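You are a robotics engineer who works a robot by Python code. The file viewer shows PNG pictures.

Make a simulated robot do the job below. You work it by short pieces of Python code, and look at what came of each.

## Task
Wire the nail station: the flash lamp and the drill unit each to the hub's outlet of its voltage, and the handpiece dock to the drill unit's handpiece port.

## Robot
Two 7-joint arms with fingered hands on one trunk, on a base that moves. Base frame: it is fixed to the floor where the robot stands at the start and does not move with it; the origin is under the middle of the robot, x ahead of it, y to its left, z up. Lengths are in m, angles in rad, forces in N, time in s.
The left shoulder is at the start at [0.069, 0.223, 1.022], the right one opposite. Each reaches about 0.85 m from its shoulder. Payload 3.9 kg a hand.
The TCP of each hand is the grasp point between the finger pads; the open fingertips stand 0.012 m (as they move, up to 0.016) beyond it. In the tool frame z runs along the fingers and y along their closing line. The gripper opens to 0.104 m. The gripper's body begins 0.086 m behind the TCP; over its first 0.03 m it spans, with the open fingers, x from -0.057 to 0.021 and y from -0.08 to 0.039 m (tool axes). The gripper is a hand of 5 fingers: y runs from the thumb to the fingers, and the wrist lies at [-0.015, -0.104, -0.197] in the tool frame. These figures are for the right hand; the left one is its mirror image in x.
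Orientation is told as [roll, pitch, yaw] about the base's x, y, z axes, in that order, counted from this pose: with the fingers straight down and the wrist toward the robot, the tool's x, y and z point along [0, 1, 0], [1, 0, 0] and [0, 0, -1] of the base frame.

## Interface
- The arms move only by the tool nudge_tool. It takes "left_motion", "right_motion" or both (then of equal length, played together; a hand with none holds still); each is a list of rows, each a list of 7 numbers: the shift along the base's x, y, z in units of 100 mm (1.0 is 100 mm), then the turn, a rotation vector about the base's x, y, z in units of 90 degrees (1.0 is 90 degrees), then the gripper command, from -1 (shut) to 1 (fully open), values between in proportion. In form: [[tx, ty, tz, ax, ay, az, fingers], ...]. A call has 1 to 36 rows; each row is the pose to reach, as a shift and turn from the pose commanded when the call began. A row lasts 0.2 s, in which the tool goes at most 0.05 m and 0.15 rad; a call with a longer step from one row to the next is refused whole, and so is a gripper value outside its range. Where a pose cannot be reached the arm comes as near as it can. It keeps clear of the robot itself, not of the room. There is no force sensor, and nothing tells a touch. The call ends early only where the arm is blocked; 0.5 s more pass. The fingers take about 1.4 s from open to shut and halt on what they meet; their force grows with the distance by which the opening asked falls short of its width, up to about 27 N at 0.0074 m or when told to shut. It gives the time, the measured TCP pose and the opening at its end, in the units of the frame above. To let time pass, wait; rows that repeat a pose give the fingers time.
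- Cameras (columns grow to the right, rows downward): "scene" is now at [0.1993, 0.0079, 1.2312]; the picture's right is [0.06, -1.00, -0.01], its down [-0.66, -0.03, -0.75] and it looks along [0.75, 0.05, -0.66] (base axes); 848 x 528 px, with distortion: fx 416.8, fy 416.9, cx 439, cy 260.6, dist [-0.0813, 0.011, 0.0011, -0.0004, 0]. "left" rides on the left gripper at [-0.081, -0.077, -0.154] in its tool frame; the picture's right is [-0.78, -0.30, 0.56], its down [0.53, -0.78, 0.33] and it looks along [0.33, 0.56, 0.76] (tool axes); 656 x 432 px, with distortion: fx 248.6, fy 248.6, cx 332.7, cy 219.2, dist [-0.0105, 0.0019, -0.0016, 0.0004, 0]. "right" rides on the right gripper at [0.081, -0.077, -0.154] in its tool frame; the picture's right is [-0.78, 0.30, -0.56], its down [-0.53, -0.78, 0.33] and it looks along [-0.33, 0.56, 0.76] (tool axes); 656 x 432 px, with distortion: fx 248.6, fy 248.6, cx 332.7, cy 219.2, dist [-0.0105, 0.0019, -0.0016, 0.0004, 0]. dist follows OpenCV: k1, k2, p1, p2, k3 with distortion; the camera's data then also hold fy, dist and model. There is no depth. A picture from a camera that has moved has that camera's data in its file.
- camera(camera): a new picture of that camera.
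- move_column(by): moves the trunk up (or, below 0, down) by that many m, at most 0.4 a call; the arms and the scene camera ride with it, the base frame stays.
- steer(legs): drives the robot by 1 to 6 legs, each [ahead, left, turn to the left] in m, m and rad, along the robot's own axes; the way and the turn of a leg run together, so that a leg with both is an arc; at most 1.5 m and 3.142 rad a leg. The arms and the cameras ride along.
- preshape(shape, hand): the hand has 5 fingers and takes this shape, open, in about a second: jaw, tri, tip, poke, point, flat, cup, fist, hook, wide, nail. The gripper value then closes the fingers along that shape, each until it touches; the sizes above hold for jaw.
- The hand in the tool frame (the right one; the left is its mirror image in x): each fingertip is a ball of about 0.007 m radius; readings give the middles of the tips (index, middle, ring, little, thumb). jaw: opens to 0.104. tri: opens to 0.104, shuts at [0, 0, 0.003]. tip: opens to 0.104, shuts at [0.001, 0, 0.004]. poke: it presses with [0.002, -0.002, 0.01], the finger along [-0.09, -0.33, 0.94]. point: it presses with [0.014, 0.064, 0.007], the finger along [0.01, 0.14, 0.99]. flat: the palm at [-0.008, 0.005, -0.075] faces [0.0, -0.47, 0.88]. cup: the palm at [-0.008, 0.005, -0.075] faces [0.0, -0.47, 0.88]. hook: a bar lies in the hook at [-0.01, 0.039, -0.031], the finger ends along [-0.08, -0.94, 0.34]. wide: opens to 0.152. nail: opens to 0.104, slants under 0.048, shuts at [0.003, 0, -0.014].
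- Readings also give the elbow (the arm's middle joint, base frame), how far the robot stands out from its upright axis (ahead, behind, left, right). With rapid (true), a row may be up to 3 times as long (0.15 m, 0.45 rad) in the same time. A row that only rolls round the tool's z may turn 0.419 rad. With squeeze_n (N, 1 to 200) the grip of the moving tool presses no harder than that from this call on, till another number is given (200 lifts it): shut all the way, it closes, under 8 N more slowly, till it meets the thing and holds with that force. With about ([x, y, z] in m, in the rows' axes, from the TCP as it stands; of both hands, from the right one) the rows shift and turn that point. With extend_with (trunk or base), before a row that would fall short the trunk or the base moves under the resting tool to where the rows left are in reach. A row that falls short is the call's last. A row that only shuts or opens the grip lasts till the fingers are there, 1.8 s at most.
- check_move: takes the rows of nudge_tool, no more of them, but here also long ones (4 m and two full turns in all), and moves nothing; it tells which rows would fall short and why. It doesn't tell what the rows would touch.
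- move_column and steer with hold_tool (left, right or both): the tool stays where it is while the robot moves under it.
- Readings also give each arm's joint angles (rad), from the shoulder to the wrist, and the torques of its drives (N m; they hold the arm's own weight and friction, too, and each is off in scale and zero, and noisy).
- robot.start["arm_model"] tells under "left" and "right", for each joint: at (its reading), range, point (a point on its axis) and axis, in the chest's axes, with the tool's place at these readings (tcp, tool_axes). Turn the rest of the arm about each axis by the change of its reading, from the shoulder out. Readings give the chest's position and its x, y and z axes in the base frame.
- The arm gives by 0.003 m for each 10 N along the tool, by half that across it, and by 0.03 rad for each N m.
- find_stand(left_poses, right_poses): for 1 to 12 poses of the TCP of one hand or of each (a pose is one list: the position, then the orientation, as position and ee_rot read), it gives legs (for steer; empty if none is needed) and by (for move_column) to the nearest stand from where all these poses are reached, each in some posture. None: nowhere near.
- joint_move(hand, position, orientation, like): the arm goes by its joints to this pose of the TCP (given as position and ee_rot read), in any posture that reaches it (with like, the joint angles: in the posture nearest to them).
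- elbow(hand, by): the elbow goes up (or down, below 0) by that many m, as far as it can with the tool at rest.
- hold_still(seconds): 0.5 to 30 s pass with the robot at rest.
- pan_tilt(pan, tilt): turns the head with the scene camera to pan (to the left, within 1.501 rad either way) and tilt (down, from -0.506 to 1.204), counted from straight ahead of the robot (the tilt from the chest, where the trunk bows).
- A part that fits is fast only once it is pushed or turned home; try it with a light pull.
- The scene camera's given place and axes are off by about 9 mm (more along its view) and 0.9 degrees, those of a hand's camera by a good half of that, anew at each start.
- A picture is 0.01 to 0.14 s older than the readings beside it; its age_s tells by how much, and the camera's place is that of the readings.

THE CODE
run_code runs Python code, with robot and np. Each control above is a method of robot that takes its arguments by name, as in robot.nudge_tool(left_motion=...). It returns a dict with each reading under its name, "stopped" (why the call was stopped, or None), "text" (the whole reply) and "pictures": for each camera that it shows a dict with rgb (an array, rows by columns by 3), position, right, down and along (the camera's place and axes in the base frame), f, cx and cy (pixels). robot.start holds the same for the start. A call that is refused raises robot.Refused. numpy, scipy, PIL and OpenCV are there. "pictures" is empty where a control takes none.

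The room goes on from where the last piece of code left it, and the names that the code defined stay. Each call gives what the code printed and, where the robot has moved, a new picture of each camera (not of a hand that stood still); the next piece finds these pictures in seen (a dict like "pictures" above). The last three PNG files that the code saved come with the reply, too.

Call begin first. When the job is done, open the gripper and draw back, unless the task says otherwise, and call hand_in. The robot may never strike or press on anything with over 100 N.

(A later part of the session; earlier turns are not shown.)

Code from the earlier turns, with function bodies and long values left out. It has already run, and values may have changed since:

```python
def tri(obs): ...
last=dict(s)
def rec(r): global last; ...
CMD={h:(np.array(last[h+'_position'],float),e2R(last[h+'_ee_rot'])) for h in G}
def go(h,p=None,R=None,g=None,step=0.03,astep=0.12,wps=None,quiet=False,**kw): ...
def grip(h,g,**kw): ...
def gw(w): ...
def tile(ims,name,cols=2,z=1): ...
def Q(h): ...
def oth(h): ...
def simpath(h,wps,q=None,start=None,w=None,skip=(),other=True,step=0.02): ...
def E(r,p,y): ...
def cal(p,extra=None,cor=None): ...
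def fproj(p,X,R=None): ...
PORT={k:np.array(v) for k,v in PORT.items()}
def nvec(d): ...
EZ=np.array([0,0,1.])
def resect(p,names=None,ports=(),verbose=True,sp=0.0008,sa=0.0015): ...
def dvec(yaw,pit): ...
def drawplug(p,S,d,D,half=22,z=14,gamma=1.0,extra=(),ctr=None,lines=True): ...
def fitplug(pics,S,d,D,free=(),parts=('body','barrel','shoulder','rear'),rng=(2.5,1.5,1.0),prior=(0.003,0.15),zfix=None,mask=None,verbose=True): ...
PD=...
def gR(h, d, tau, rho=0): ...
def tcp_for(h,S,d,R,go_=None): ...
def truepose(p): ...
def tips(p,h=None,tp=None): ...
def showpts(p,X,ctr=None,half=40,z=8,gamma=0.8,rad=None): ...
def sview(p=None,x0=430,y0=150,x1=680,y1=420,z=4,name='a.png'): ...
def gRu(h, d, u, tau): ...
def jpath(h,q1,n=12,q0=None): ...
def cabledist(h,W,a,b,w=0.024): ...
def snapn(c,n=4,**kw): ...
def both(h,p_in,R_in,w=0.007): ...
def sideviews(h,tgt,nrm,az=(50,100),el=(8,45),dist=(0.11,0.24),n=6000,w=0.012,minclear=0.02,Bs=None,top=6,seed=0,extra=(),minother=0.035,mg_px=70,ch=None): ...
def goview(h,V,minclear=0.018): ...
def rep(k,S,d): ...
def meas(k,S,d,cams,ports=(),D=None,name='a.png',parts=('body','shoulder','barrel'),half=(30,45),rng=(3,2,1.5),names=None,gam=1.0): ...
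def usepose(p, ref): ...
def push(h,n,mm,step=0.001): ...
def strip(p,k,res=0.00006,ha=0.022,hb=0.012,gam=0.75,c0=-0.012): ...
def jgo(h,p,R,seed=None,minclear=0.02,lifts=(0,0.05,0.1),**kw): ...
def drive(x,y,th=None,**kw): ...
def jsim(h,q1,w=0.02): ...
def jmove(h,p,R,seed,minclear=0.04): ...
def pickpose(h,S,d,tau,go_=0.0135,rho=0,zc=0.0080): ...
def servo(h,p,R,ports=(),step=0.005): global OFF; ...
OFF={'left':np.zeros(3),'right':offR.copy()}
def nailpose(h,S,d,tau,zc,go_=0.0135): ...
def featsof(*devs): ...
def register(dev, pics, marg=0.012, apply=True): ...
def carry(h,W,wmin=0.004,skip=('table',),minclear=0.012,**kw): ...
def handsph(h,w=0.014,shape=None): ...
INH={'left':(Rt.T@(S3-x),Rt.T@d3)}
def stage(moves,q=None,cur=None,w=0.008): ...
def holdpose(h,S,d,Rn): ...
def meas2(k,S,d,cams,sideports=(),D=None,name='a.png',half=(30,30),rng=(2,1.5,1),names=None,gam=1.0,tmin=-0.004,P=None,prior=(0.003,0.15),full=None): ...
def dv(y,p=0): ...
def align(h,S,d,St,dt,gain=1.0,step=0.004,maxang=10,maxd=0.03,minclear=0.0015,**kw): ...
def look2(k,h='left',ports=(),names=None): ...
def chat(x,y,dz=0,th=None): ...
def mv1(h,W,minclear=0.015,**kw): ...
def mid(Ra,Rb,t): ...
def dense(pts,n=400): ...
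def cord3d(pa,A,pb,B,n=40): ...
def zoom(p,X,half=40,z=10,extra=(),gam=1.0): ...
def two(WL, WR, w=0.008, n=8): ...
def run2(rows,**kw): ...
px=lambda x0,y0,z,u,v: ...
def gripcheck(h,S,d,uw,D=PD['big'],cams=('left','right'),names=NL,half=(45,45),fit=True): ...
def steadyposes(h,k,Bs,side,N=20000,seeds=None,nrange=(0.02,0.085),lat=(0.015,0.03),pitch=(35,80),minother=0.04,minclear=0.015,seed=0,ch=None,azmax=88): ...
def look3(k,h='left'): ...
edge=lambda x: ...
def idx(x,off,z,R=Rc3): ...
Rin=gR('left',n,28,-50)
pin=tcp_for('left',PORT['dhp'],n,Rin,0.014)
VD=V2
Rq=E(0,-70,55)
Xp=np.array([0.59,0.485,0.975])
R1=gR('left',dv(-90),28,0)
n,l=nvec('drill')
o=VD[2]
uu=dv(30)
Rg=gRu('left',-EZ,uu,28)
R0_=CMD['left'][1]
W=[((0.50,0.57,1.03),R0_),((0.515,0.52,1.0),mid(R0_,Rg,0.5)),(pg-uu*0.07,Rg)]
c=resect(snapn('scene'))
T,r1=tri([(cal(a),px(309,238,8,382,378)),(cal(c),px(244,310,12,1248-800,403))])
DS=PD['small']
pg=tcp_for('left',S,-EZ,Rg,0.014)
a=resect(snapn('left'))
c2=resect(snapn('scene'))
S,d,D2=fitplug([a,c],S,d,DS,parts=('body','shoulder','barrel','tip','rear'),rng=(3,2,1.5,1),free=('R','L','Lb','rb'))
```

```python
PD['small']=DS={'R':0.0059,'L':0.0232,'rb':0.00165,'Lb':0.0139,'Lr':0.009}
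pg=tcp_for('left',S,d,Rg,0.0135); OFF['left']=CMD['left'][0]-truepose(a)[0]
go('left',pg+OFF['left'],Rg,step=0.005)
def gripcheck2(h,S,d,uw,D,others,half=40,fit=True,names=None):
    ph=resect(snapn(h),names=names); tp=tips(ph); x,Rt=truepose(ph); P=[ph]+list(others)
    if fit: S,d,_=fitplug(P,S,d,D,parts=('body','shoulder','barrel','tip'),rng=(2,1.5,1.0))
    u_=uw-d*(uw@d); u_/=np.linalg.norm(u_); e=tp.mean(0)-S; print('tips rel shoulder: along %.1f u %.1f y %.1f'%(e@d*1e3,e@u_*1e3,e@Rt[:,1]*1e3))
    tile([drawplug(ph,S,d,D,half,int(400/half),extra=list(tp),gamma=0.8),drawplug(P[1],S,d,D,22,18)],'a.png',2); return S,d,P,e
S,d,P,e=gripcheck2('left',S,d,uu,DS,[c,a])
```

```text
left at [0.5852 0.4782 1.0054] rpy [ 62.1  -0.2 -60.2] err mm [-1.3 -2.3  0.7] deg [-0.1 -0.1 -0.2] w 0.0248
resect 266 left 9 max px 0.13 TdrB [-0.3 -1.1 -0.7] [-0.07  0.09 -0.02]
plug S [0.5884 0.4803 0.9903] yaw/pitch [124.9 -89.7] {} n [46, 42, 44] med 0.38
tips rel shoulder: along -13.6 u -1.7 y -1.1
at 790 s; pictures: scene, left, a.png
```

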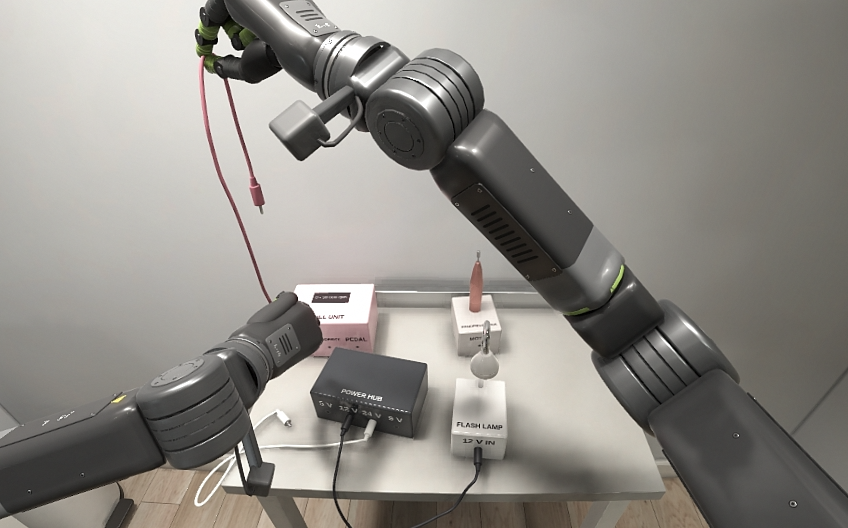

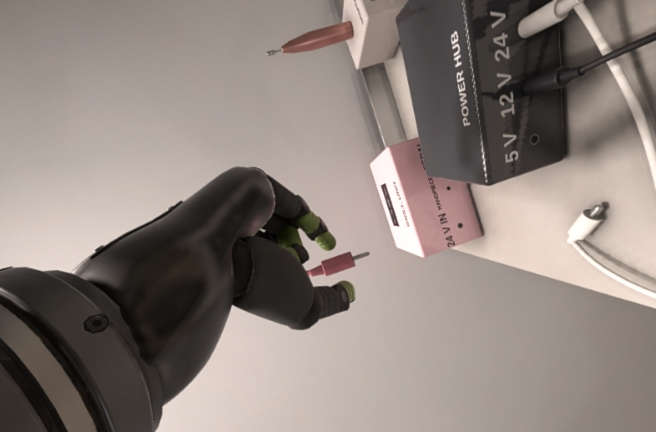

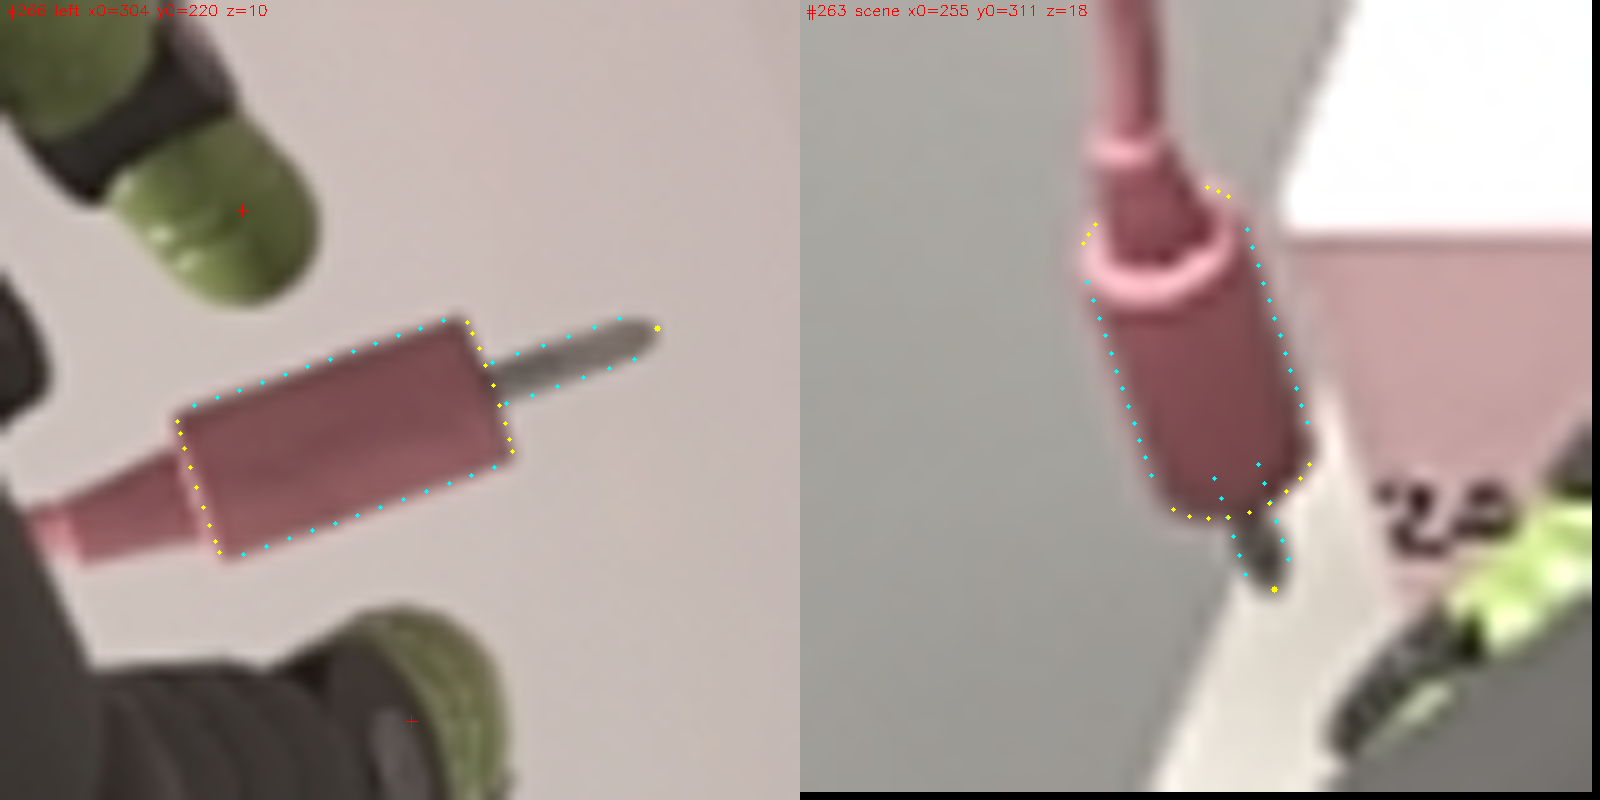

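```python
go('left',CMD['left'][0]-e-d*0.0135-Rg[:,1]*0.0005,step=0.002)
S,d,P,e=gripcheck2('left',S,d,uu,DS,[c,a],fit=False)
if abs(e@uu)<0.0008:
    grip('left',gw(0.018),squeeze_n=8); grip('left',-1,squeeze_n=8); print(last['left_fingertips'])
    S1,d1,P,e=gripcheck2('left',S,d,uu,DS,[c,a],fit=False)
```

```text
left at [0.5874 0.4797 1.0056] rpy [ 62.1  -0.2 -60.2] err mm [-0.9 -1.   0.9] deg [-0.1 -0.1 -0.2] w 0.0248
resect 267 left 7 max px 0.11 TdrB [ 0.3 -0.5 -0.7] [-0.01  0.03  0.09]
tips rel shoulder: along -13.0 u 0.7 y -0.8
left at [0.5874 0.4795 1.0058] rpy [ 62.1  -0.2 -60.2] err mm [-0.9 -1.2  1.1] deg [-0.1 -0.1 -0.2] w 0.0175
left at [0.5874 0.4795 1.0058] rpy [ 62.1  -0.2 -60.2] err mm [-0.9 -1.2  1.1] deg [-0.1 -0.1 -0.2] w 0.0092
[[-0.0007, 0.0103, 0.0047], [0.0088, -0.0028, -0.0531], [0.025, -0.0072, -0.0604], [0.0368, -0.0075, -0.067], [-0.0003, -0.0113, 0.0031]]
resect 268 left 7 max px 0.16 Th5 [ 0.4 -0.6 -0.7] [-0.    0.03  0.1 ]
tips rel shoulder: along -12.8 u 0.8 y -0.4
at 793 s; pictures: scene, left, a.png
```

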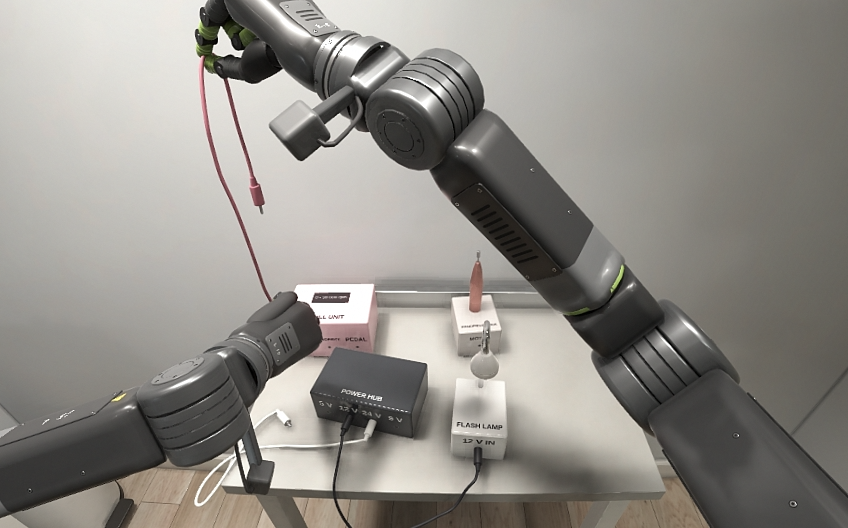

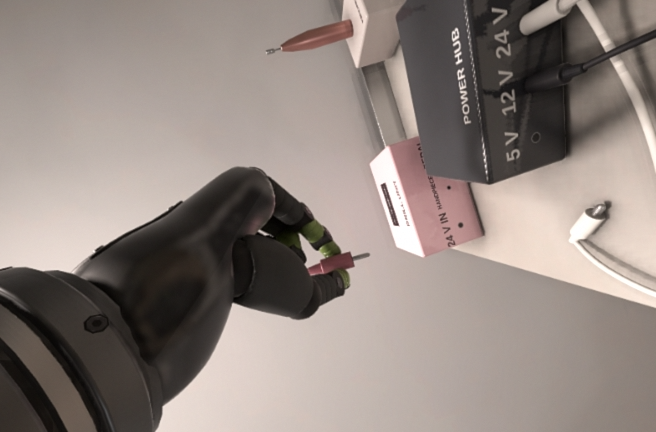

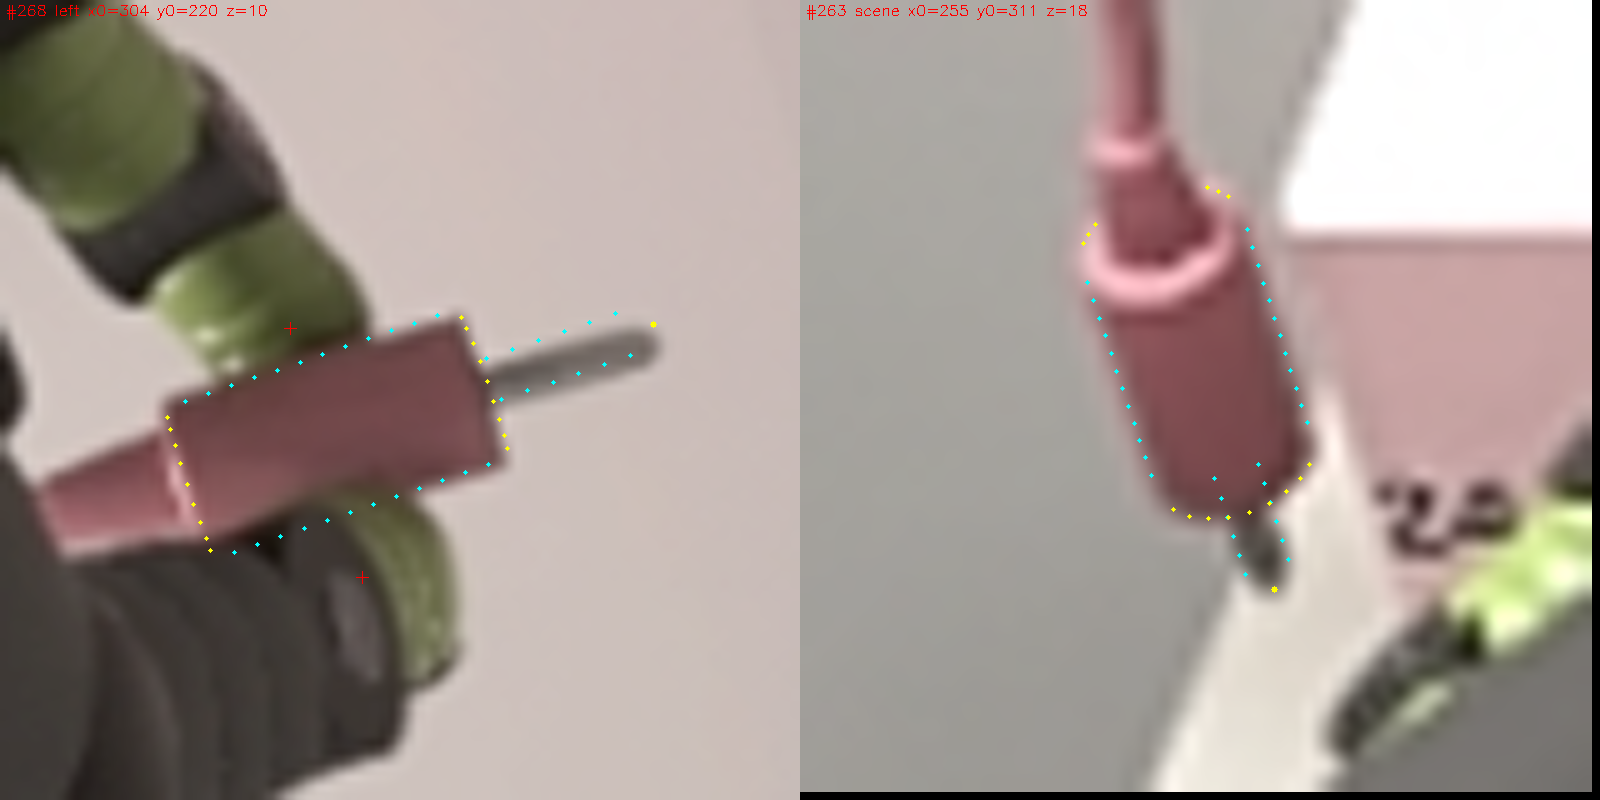

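```python
S1,d1,_=fitplug([P[0]],S,d,DS,parts=('body','shoulder','barrel','tip'),rng=(2,1.5,1.0),prior=(0.001,0.08),mask=lambda p,e:e[0]!='body' or e[3]>-0.005 or e[2]@Rg[:,1]>0)
x,Rt=truepose(P[0]); INH['left']=(Rt.T@(S1-x),Rt.T@d1); print(INH['left'])
ok=carry('right',[(np.array([0.69,0.43,1.22]),Rq)],wmin=-1,step=0.01)
ok=ok and carry('left',[(np.array([0.59,0.50,1.0]),R1)],astep=0.08)
ok=ok and carry('right',[(np.array([0.68,0.37,1.17]),Rq)],wmin=-1,step=0.01)
```

```text
plug S [0.5881 0.4808 0.9906] yaw/pitch [ 89.4 -86.3] {} n [35] med 0.46
(array([-0.0119, -0.0007,  0.0091]), array([-0.8661, -0.0579,  0.4965]))
right at [0.6891 0.4312 1.2204] rpy [  0.3 -69.8  54.8] err mm [-0.9  1.2  0.4] deg [-0.1  0.2  0.1] w 0.0015
left at [0.5881 0.4987 1.0007] rpy [-28.1  -0.2  -0.1] err mm [-1.9 -1.3  0.7] deg [-0.1 -0.2 -0.1] w 0.0069
right at [0.6786 0.3707 1.1726] rpy [  0.3 -69.7  54.7] err mm [-1.4  0.7  2.6] deg [-0.2  0.3 -0. ] w 0.0015
at 805 s; pictures: scene, right, left
```

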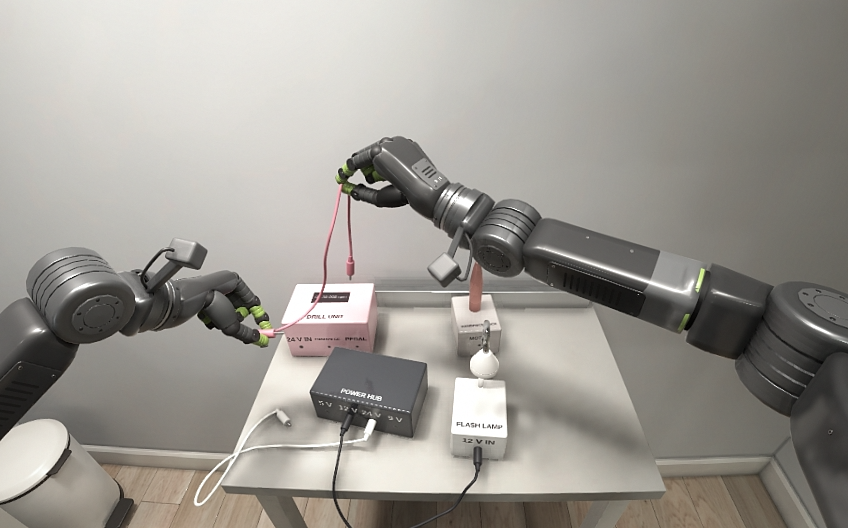

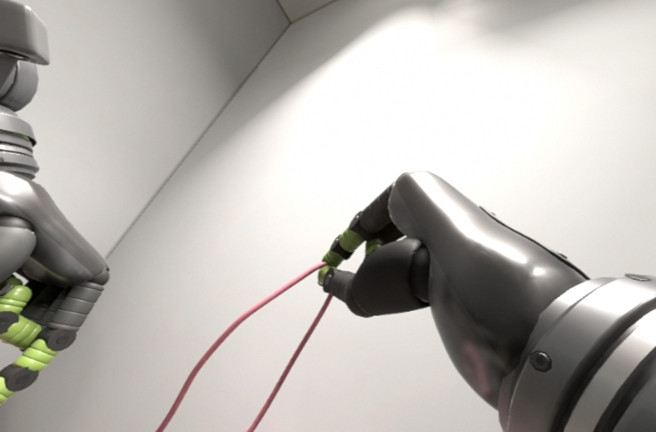

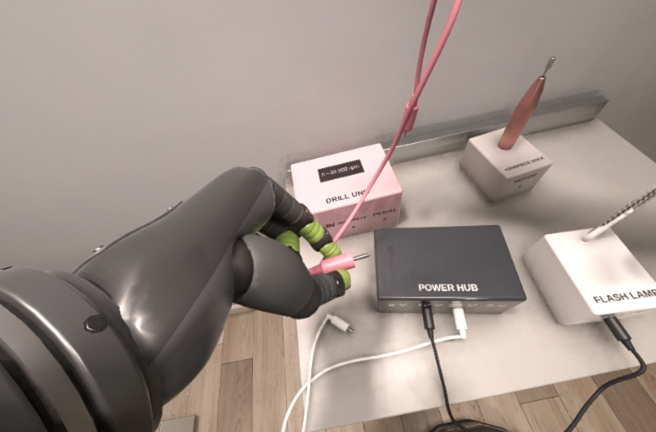

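```python
ok=carry('right',[(np.array([0.67,0.365,1.115]),Rq)],wmin=-1,step=0.01,minclear=0.02)
Rin=gR('left',n,28,-50); pin,Rin=holdpose('left',PORT['dhp'],n,Rin)
ok=ok and carry('left',[(np.array([0.60,0.485,1.01]),mid(R1,Rin,0.5)),(np.array([0.62,0.475,0.99]),Rin)],astep=0.08)
print(last['left_fingertips'])
```

```text
NOT MOVED {'q': array([ 1.3743,  0.3846, -1.5055,  1.3891,  1.1067,  0.3699,  0.2682]), 'err': np.float64(0.0), 'clear': (-0.0014, 'arc', 33, 2), 'other': 0.149} every row is in reach
right fingertips at the last pose, as now bent (base frame): [[0.671, 0.371, 1.119], [0.645, 0.316, 1.134], [0.654, 0.3, 1.133], [0.661, 0.288, 1.134], [0.67, 0.365, 1.108]]
[[-0.0012, 0.0096, 0.0044], [0.0079, -0.0024, -0.0585], [0.0248, -0.0043, -0.0663], [0.0371, -0.006, -0.0688], [-0.0007, -0.0129, 0.0032]]
at 806 s; pictures: scene
```

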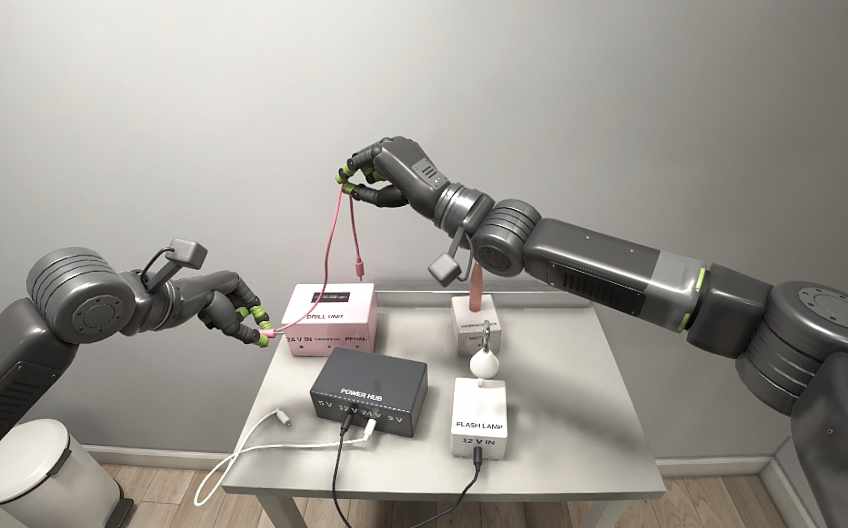

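```python
o=VD[2]; Rv=o[2]
ok=carry('right',[(np.array([0.70,0.375,1.13]),mid(Rq,Rv,0.7))],wmin=-1,step=0.01,minclear=0.03)
Rin=gR('left',n,28,-50); pin,Rin=holdpose('left',PORT['dhp'],n,Rin)
ok=ok and carry('left',[(np.array([0.60,0.485,1.04]),mid(R1,Rin,0.4)),(np.array([0.62,0.475,1.02]),Rin)],astep=0.08)
print(last['left_fingertips'])
```

```text
right at [0.6992 0.3766 1.1307] rpy [-38.7 -36.2  82. ] err mm [-0.8  1.6  0.7] deg [-0.1  0.1 -0.2] w 0.0015
left at [0.5984 0.4837 1.0415] rpy [-37.8  19.4  31.2] err mm [-1.6 -1.3  1.5] deg [ 0.  -0.  -0.2] w 0.0069
left at [0.6179 0.4747 1.0186] rpy [-25.7  50.2  89.2] err mm [-2.1 -0.3 -1.4] deg [-0.3  0.1  0.1] w 0.0069
[[-0.0012, 0.0096, 0.0044], [0.0079, -0.0024, -0.0585], [0.0248, -0.0043, -0.0663], [0.0371, -0.006, -0.0688], [-0.0001, -0.0118, 0.0035]]
at 815 s; pictures: scene, right, left
```

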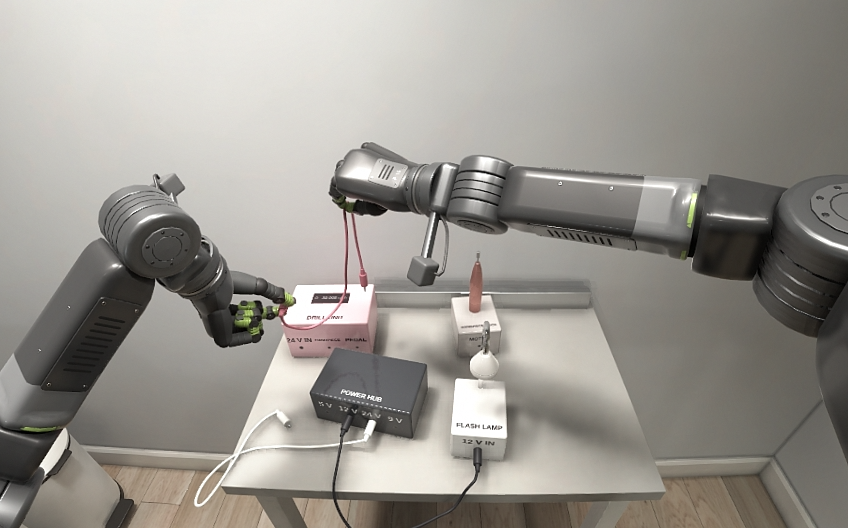

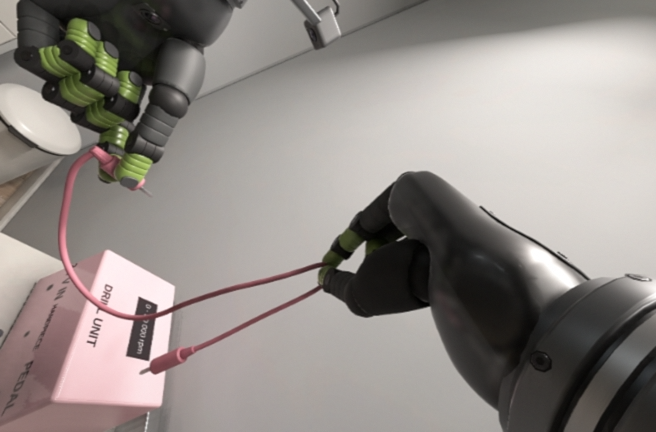

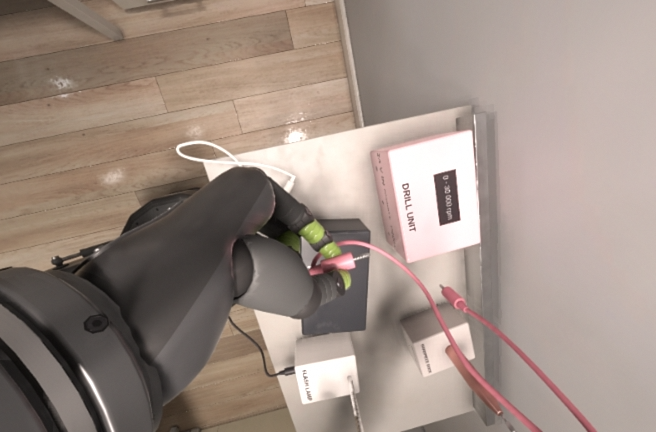

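```python
a=resect(snapn('left')); b=resect(snapn('right'))
x,Rt=truepose(a); S=x+Rt@INH['left'][0]; d=Rt@INH['left'][1]
tile([drawplug(a,S,d,DS,39,10),drawplug(b,S,d,DS,30,13)],'b.png',2)
S,d,P=meas2('dhp',S,d,('left','right'),P=[a,b],full=lambda e:e[2]@l>0,half=(35,30),tmin=-0.003,rng=(3,2,1.5,1))
print((Rt.T@(S-x),Rt.T@d),INH['left'])
```

```text
resect 269 left 8 max px 0.17 TlC [ 1.   0.5 -1.7] [ 0.05 -0.02  0.08]
resect 270 right 4 max px 0.21 TdrC [-0.1 -0.  -0. ] [-0.04 -0.06 -0.  ]
plug S [0.6331 0.4699 1.0193] yaw/pitch [-6.4 -2.2] {} n [29, 15] med 0.42
tip: along -69.6 left 13.07 up 188.89 | shoulder: along -83.53 left 13.12 up 189.43 | yaw -0.2 pitch -2.2
(array([-0.0116, -0.0018,  0.0098]), array([-0.8525, -0.0312,  0.5219])) (array([-0.0119, -0.0007,  0.0091]), array([-0.8661, -0.0579,  0.4965]))
at 815 s; pictures: b.png, a.png
```

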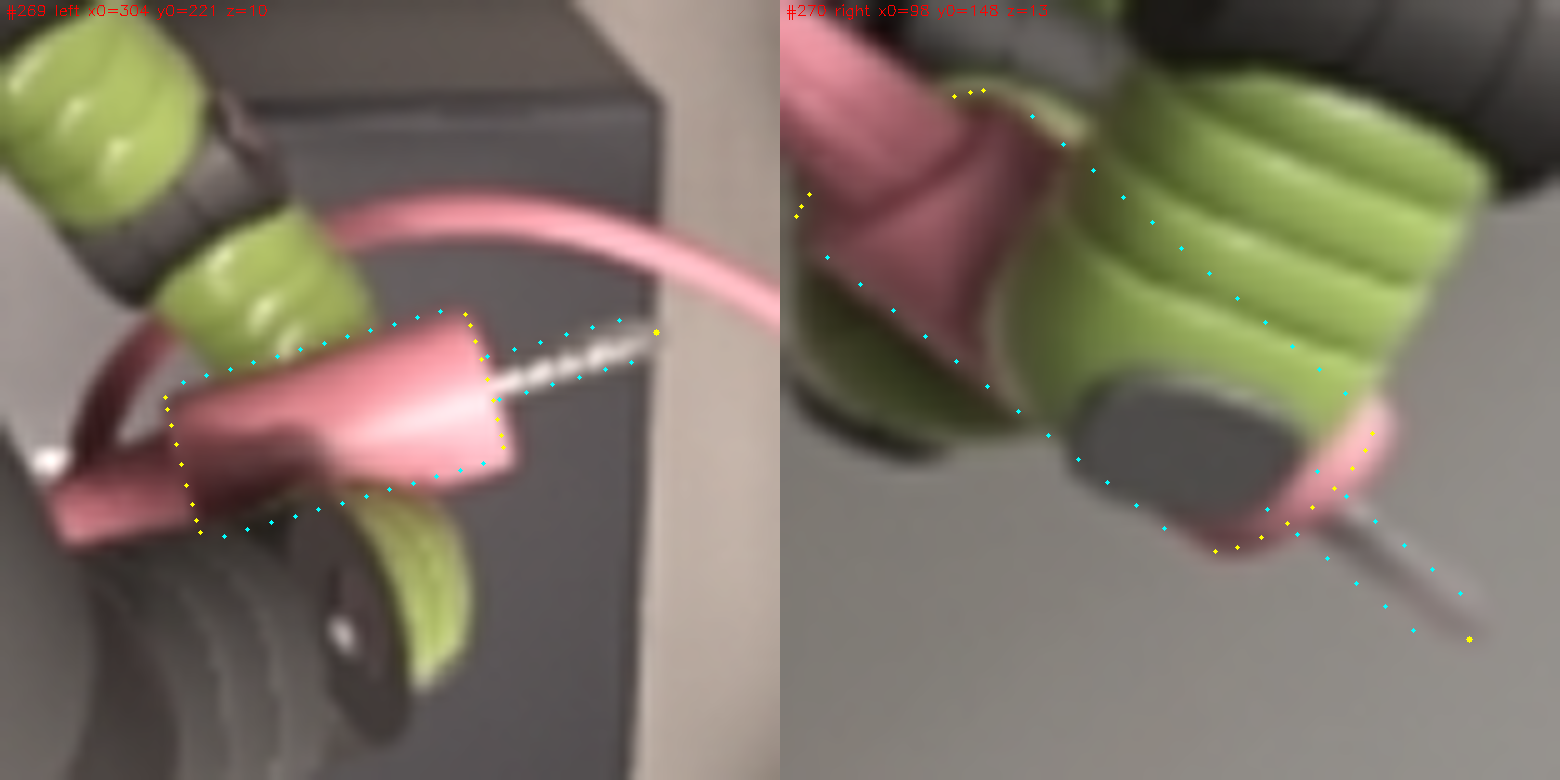

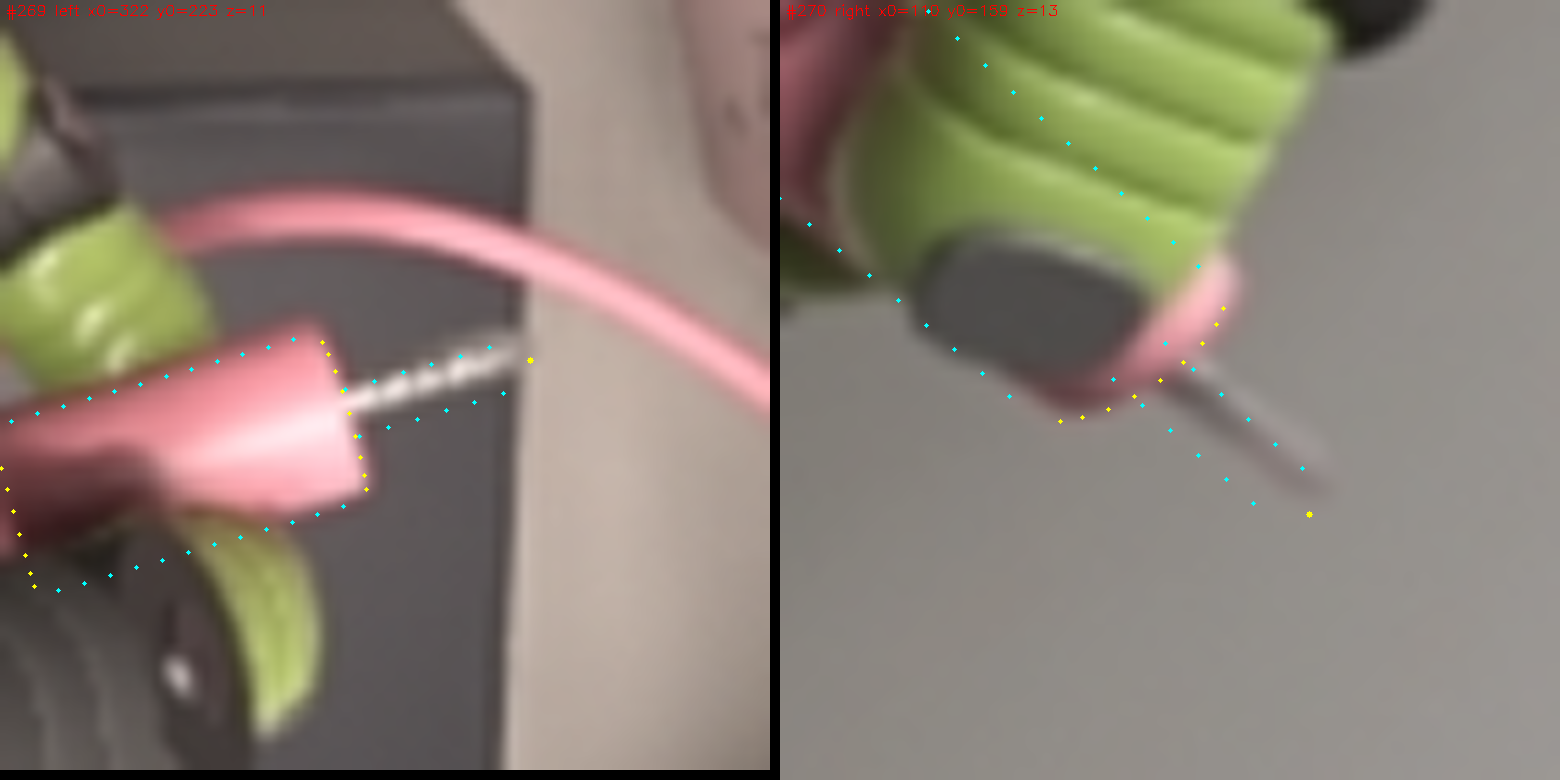

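```python
INH['left']=(INH['left'][0]+INH['left'][1]*0.0006,INH['left'][1]); pin,Rin=holdpose('left',PORT['dhp'],n,Rin)
WL=[(pin-n*0.035+EZ*0.07+l*0.015,Rin)]; WR=[((0.725,0.345,1.07),E(-42,-15,82))]
rows,ok=two(WL,WR,n=18)
if ok: run2(rows)
b=resect(snapn('right')); print(b['position'],fproj(cal(b),PORT['dhp']))
```

```text
err 0.0 (0.0375, 'hub', 15, 'left', 17) other 0.13 sep [0.171 0.218 0.218] [ 0.78  0.66 -0.61  1.66  0.85 -1.54  2.56] [ 2.05  0.06 -2.32  1.22  0.7   0.11  0.76]
left [0.6637 0.4675 0.9022] [-2.6 -2.   0.9] 0.0069
right [0.7238 0.3439 1.0717] [-1.2 -1.1  1.7] 0.0015
resect 271 right 5 max px 0.07 Tdhp [0.1 0.8 0. ] [-0.03  0.   -0.01]
[0.5478 0.2809 1.1096] [[122.9282 189.3789]]
at 819 s; pictures: scene, right, left
```

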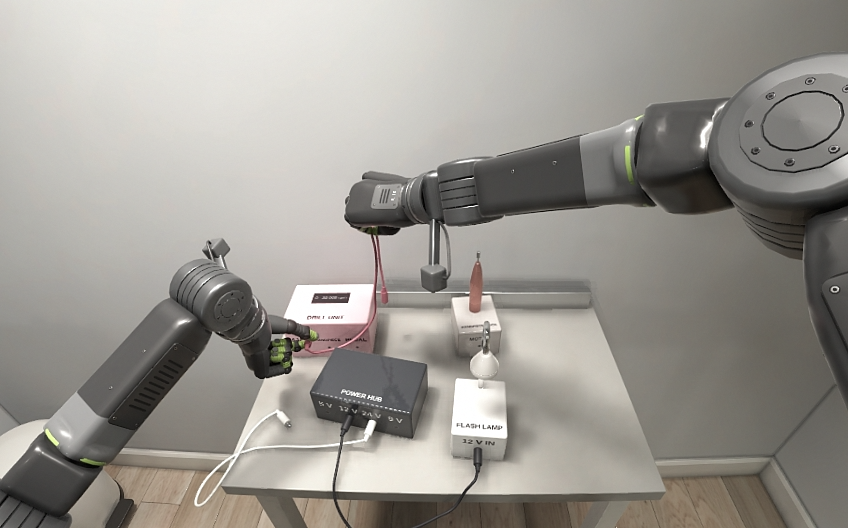

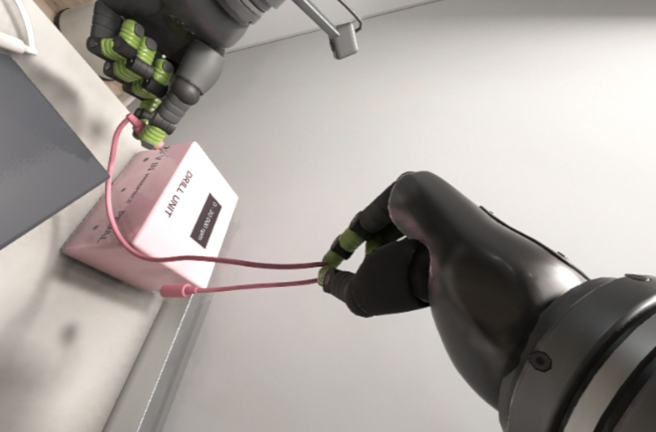

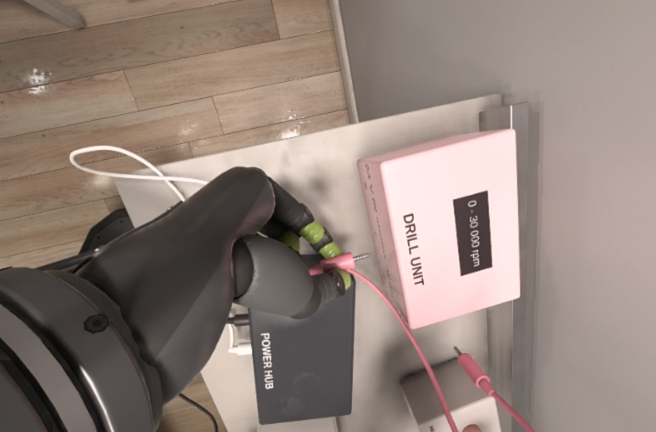

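```python
ok=carry('right',[(np.array([0.775,0.33,1.03]),E(-42,-18,80))],wmin=-1,step=0.008,minclear=0.025)
W=[(pin-n*0.024+EZ*0.04+l*0.006,Rin),(pin-n*0.023+EZ*0.004+l*0.002,Rin)]
print(simpath('left',W,w=0.008))
ok=ok and carry('left',W,minclear=0.005,step=0.006)
a=resect(snapn('left')); b=resect(snapn('right'),ports=('dhp',)); print(b['res'])
x,Rt=truepose(a); S=x+Rt@INH['left'][0]; d=Rt@INH['left'][1]; rep('dhp',S,d)
tile([drawplug(a,S,d,DS,39,10,extra=[PORT['dhp']],ctr=S+d*0.006),drawplug(b,S,d,DS,26,15,extra=[PORT['dhp']],ctr=S+d*0.006)],'a.png',2)
```

```text
right at [0.7748 0.3299 1.0292] rpy [-42.  -17.7  80. ] err mm [-0.2 -0.1 -0.8] deg [-0.3  0.1  0. ] w 0.0015
{'q': array([ 0.681 ,  0.5455, -0.5732,  1.5301,  0.71  , -1.437 ,  2.478 ]), 'err': np.float64(0.0), 'clear': (0.0099, 'hub', 12, 3), 'other': 0.154}
left at [0.6747 0.4576 0.8722] rpy [-25.8  50.   88.9] err mm [-1.5 -1.8  0.9] deg [-0.1  0.  -0. ] w 0.0069
left at [0.676  0.4537 0.8356] rpy [-25.8  50.   88.9] err mm [-0.8 -1.6  0.3] deg [-0.1  0.1 -0.1] w 0.0069
resect 272 left 4 max px 0.42 TdrD [ 0.2 -0.1 -0.5] [ 0.05  0.03 -0.12]
resect 273 right 7 max px 0.1 TdrD [ 0.4  1.7 -0.4] [-0.05 -0.03  0.02]
{'Tdhp': array([ 0.0578, -0.054 ]), 'Tdped': array([0.0398, 0.0168]), 'TdrA': array([-0.0168,  0.0617]), 'TdrB': array([-0.0194,  0.0079]), 'TdrC': array([ 0.0251, -0.0116]), 'TdrD': array([0.0044, 0.0954]), 'dhp': array([-0.0883, -0.0819])}
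tip: along -9.5 left 0.94 up 5.68 | shoulder: along -23.41 left 0.92 up 5.69 | yaw 0.1 pitch -0.0
at 826 s; pictures: scene, right, left, a.png
```

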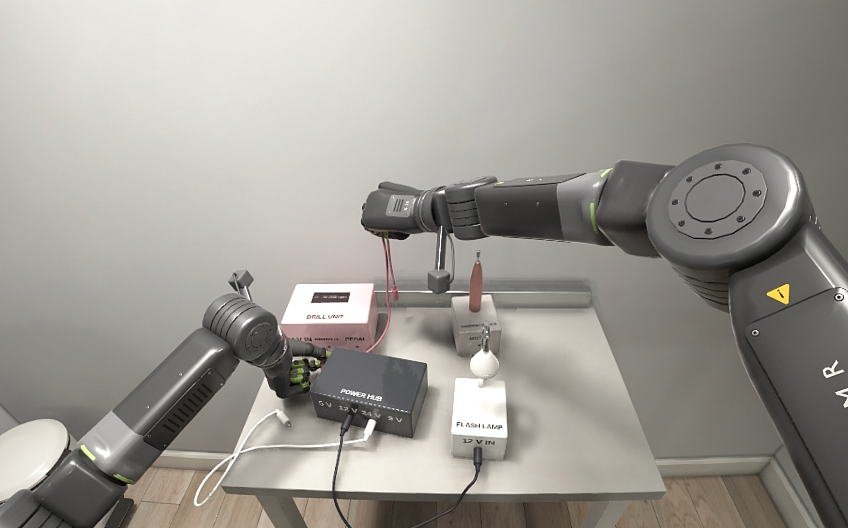

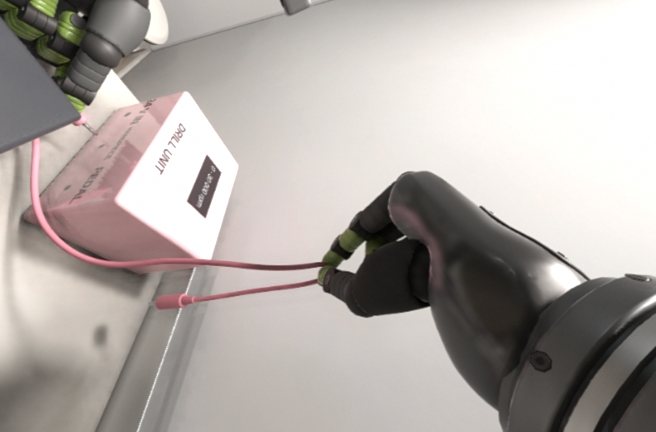

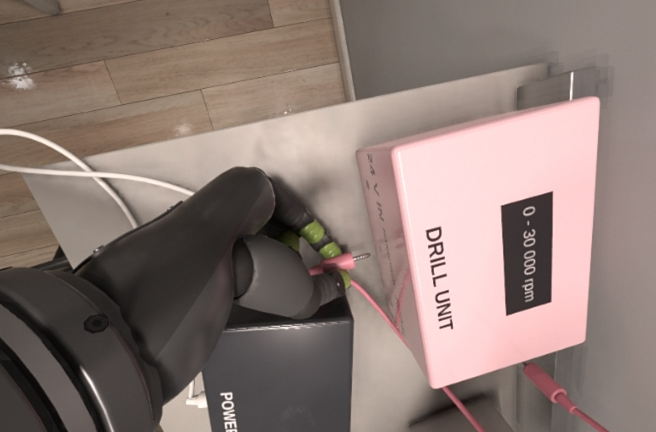

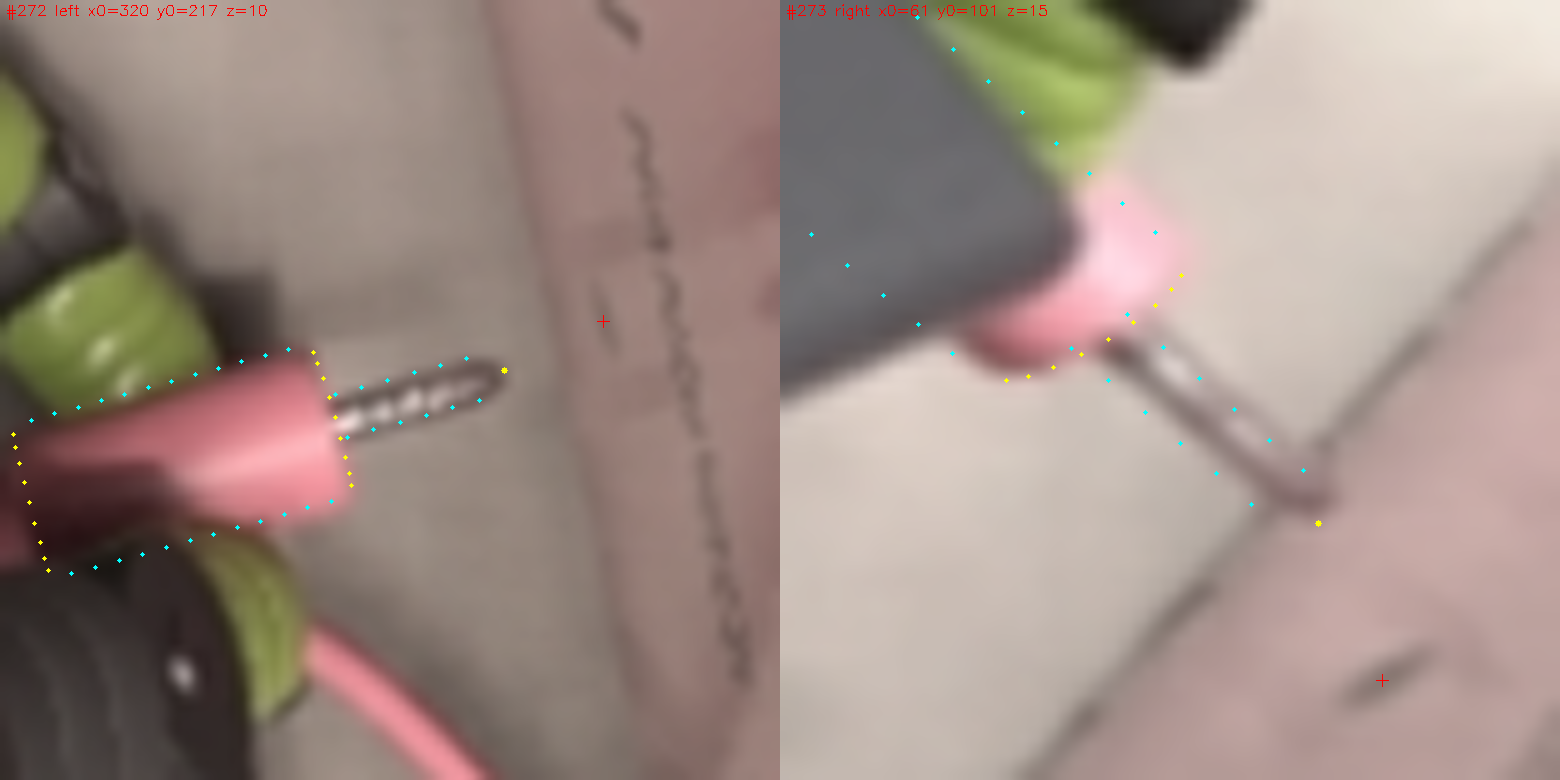

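```python
T,r1=tri([(cal(a),px(320,217,10,508,372)),(cal(b),px(61,101,15,1335-780,505))])
S,r2=tri([(cal(a),px(320,217,10,322,424)),(cal(b),px(61,101,15,1085-780,295))]); print(r1,r2,np.linalg.norm(T-S))
d=(T-S)/np.linalg.norm(T-S); S=T-d*DS['Lb']; rep('dhp',S,d)
S,d,P=meas2('dhp',S,d,('left','right'),P=[a,b],full=lambda e:e[2]@l>0,half=(35,26),tmin=0,rng=(1.2,1,0.8))
print((Rt.T@(S-x),Rt.T@d),INH['left'])
```

```text
[array([-0.3,  0. ]), array([0.3, 0.2])] [array([-0.1,  0. ]), array([0.1, 0.1])] 0.014402434577983635
tip: along -9.8 left 1.48 up 7.18 | shoulder: along -23.65 left 1.23 up 6.82 | yaw 1.0 pitch 1.5
plug S [0.6912 0.4513 0.8365] yaw/pitch [-5.3  1.1] {} n [21, 19] med 0.51
tip: along -9.8 left 1.23 up 6.87 | shoulder: along -23.70 left 1.01 up 6.61 | yaw 0.9 pitch 1.1
(array([-0.0125, -0.0013,  0.0086]), array([-0.8774, -0.0636,  0.4755])) (array([-0.0124, -0.0007,  0.0094]), array([-0.8661, -0.0579,  0.4965]))
at 826 s; pictures: a.png
```

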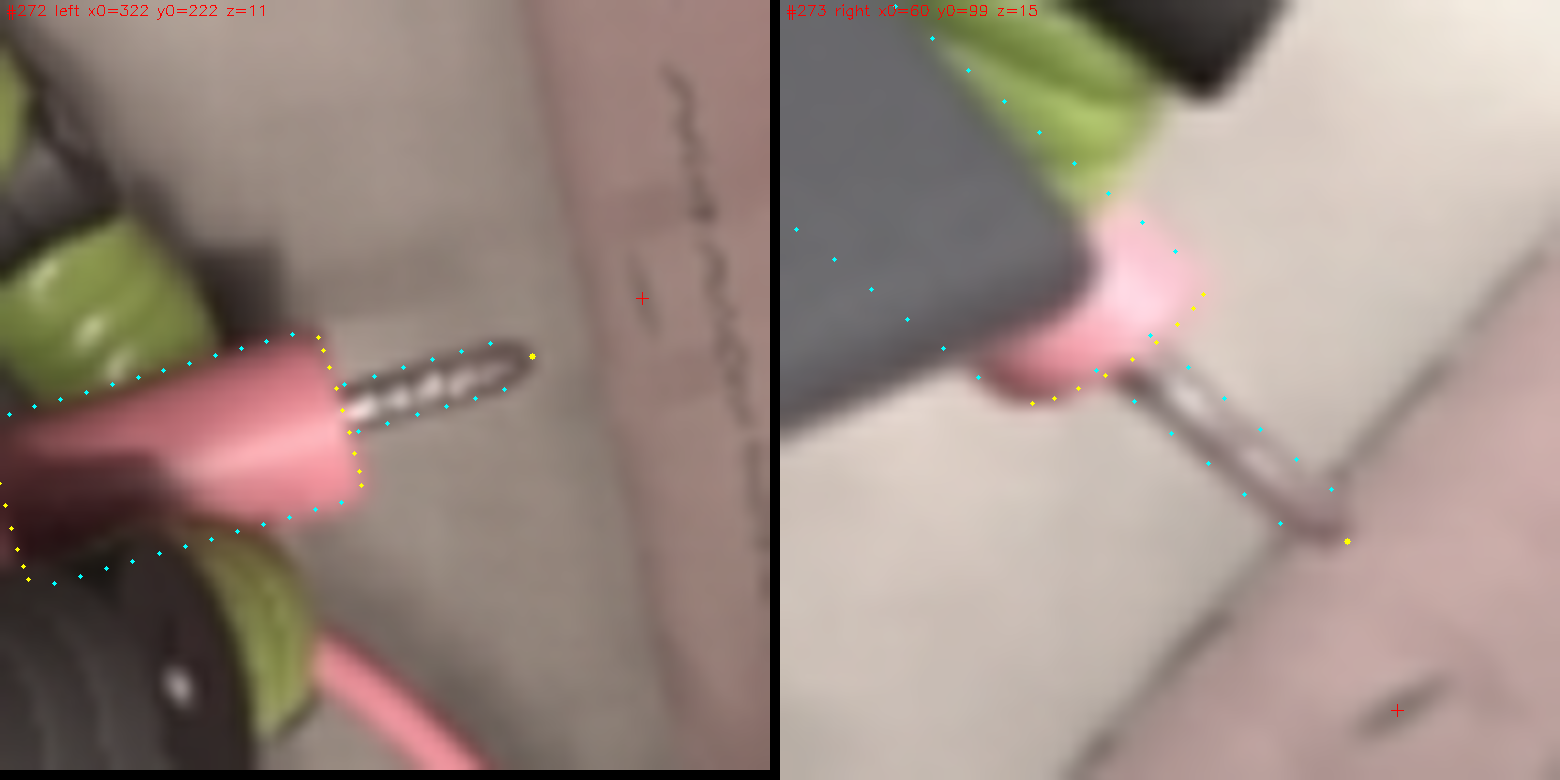

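```python
INH['left']=(Rt.T@(S-x),Rt.T@d)
S,d=align('left',S,d,PORT['dhp']-n*0.018,n,step=0.003)
def pred(k,h='left',ports=True,names=None,D=None,half=(30,22)):
    D=D or (PD['big'] if k in('lamp','h12','h24','d24') else PD['small'])
    a=resect(snapn(h),names=names); b=resect(snapn(oth(h)),names=names,ports=(k,) if ports else ())
    x,Rt=truepose(a); S=x+Rt@INH[h][0]; d=Rt@INH[h][1]; rep(k,S,d)
    tile([drawplug(p,S,d,D,hf,int(390/hf),extra=[PORT[k]],ctr=S+d*0.008) for p,hf in zip((a,b),half)],'b.png',2); return S,d,[a,b]
S,d,P=pred('dhp')
S,d,P=meas2('dhp',S,d,('left','right'),P=P,full=lambda e:e[2]@l>0,half=(30,22),tmin=0,rng=(1.2,1,0.8),prior=(0.001,0.02))
```

```text
left at [0.6813 0.4532 0.8314] rpy [-24.2  49.6  89.3] err mm [-1.1 -0.7  2.4] deg [ 0.2 -0.   0.1] w 0.0069
resect 274 left 4 max px 0.3 TdrD [ 0.7 -1.3 -0.3] [ 0.09  0.03 -0.05]
resect 275 right 6 max px 0.29 dhp [ 0.   1.7 -0.2] [-0.05  0.01  0.06]
tip: along -4.6 left 0.58 up 0.22 | shoulder: along -18.51 left 0.58 up 0.22 | yaw 0.0 pitch 0.0
plug S [0.6963 0.4504 0.83  ] yaw/pitch [-5.7  0.7] {} n [23, 19] med 0.43
tip: along -4.7 left 0.72 up 0.32 | shoulder: along -18.58 left 0.59 up 0.15 | yaw 0.5 pitch 0.7
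at 828 s; pictures: scene, left, b.png, a.png
```

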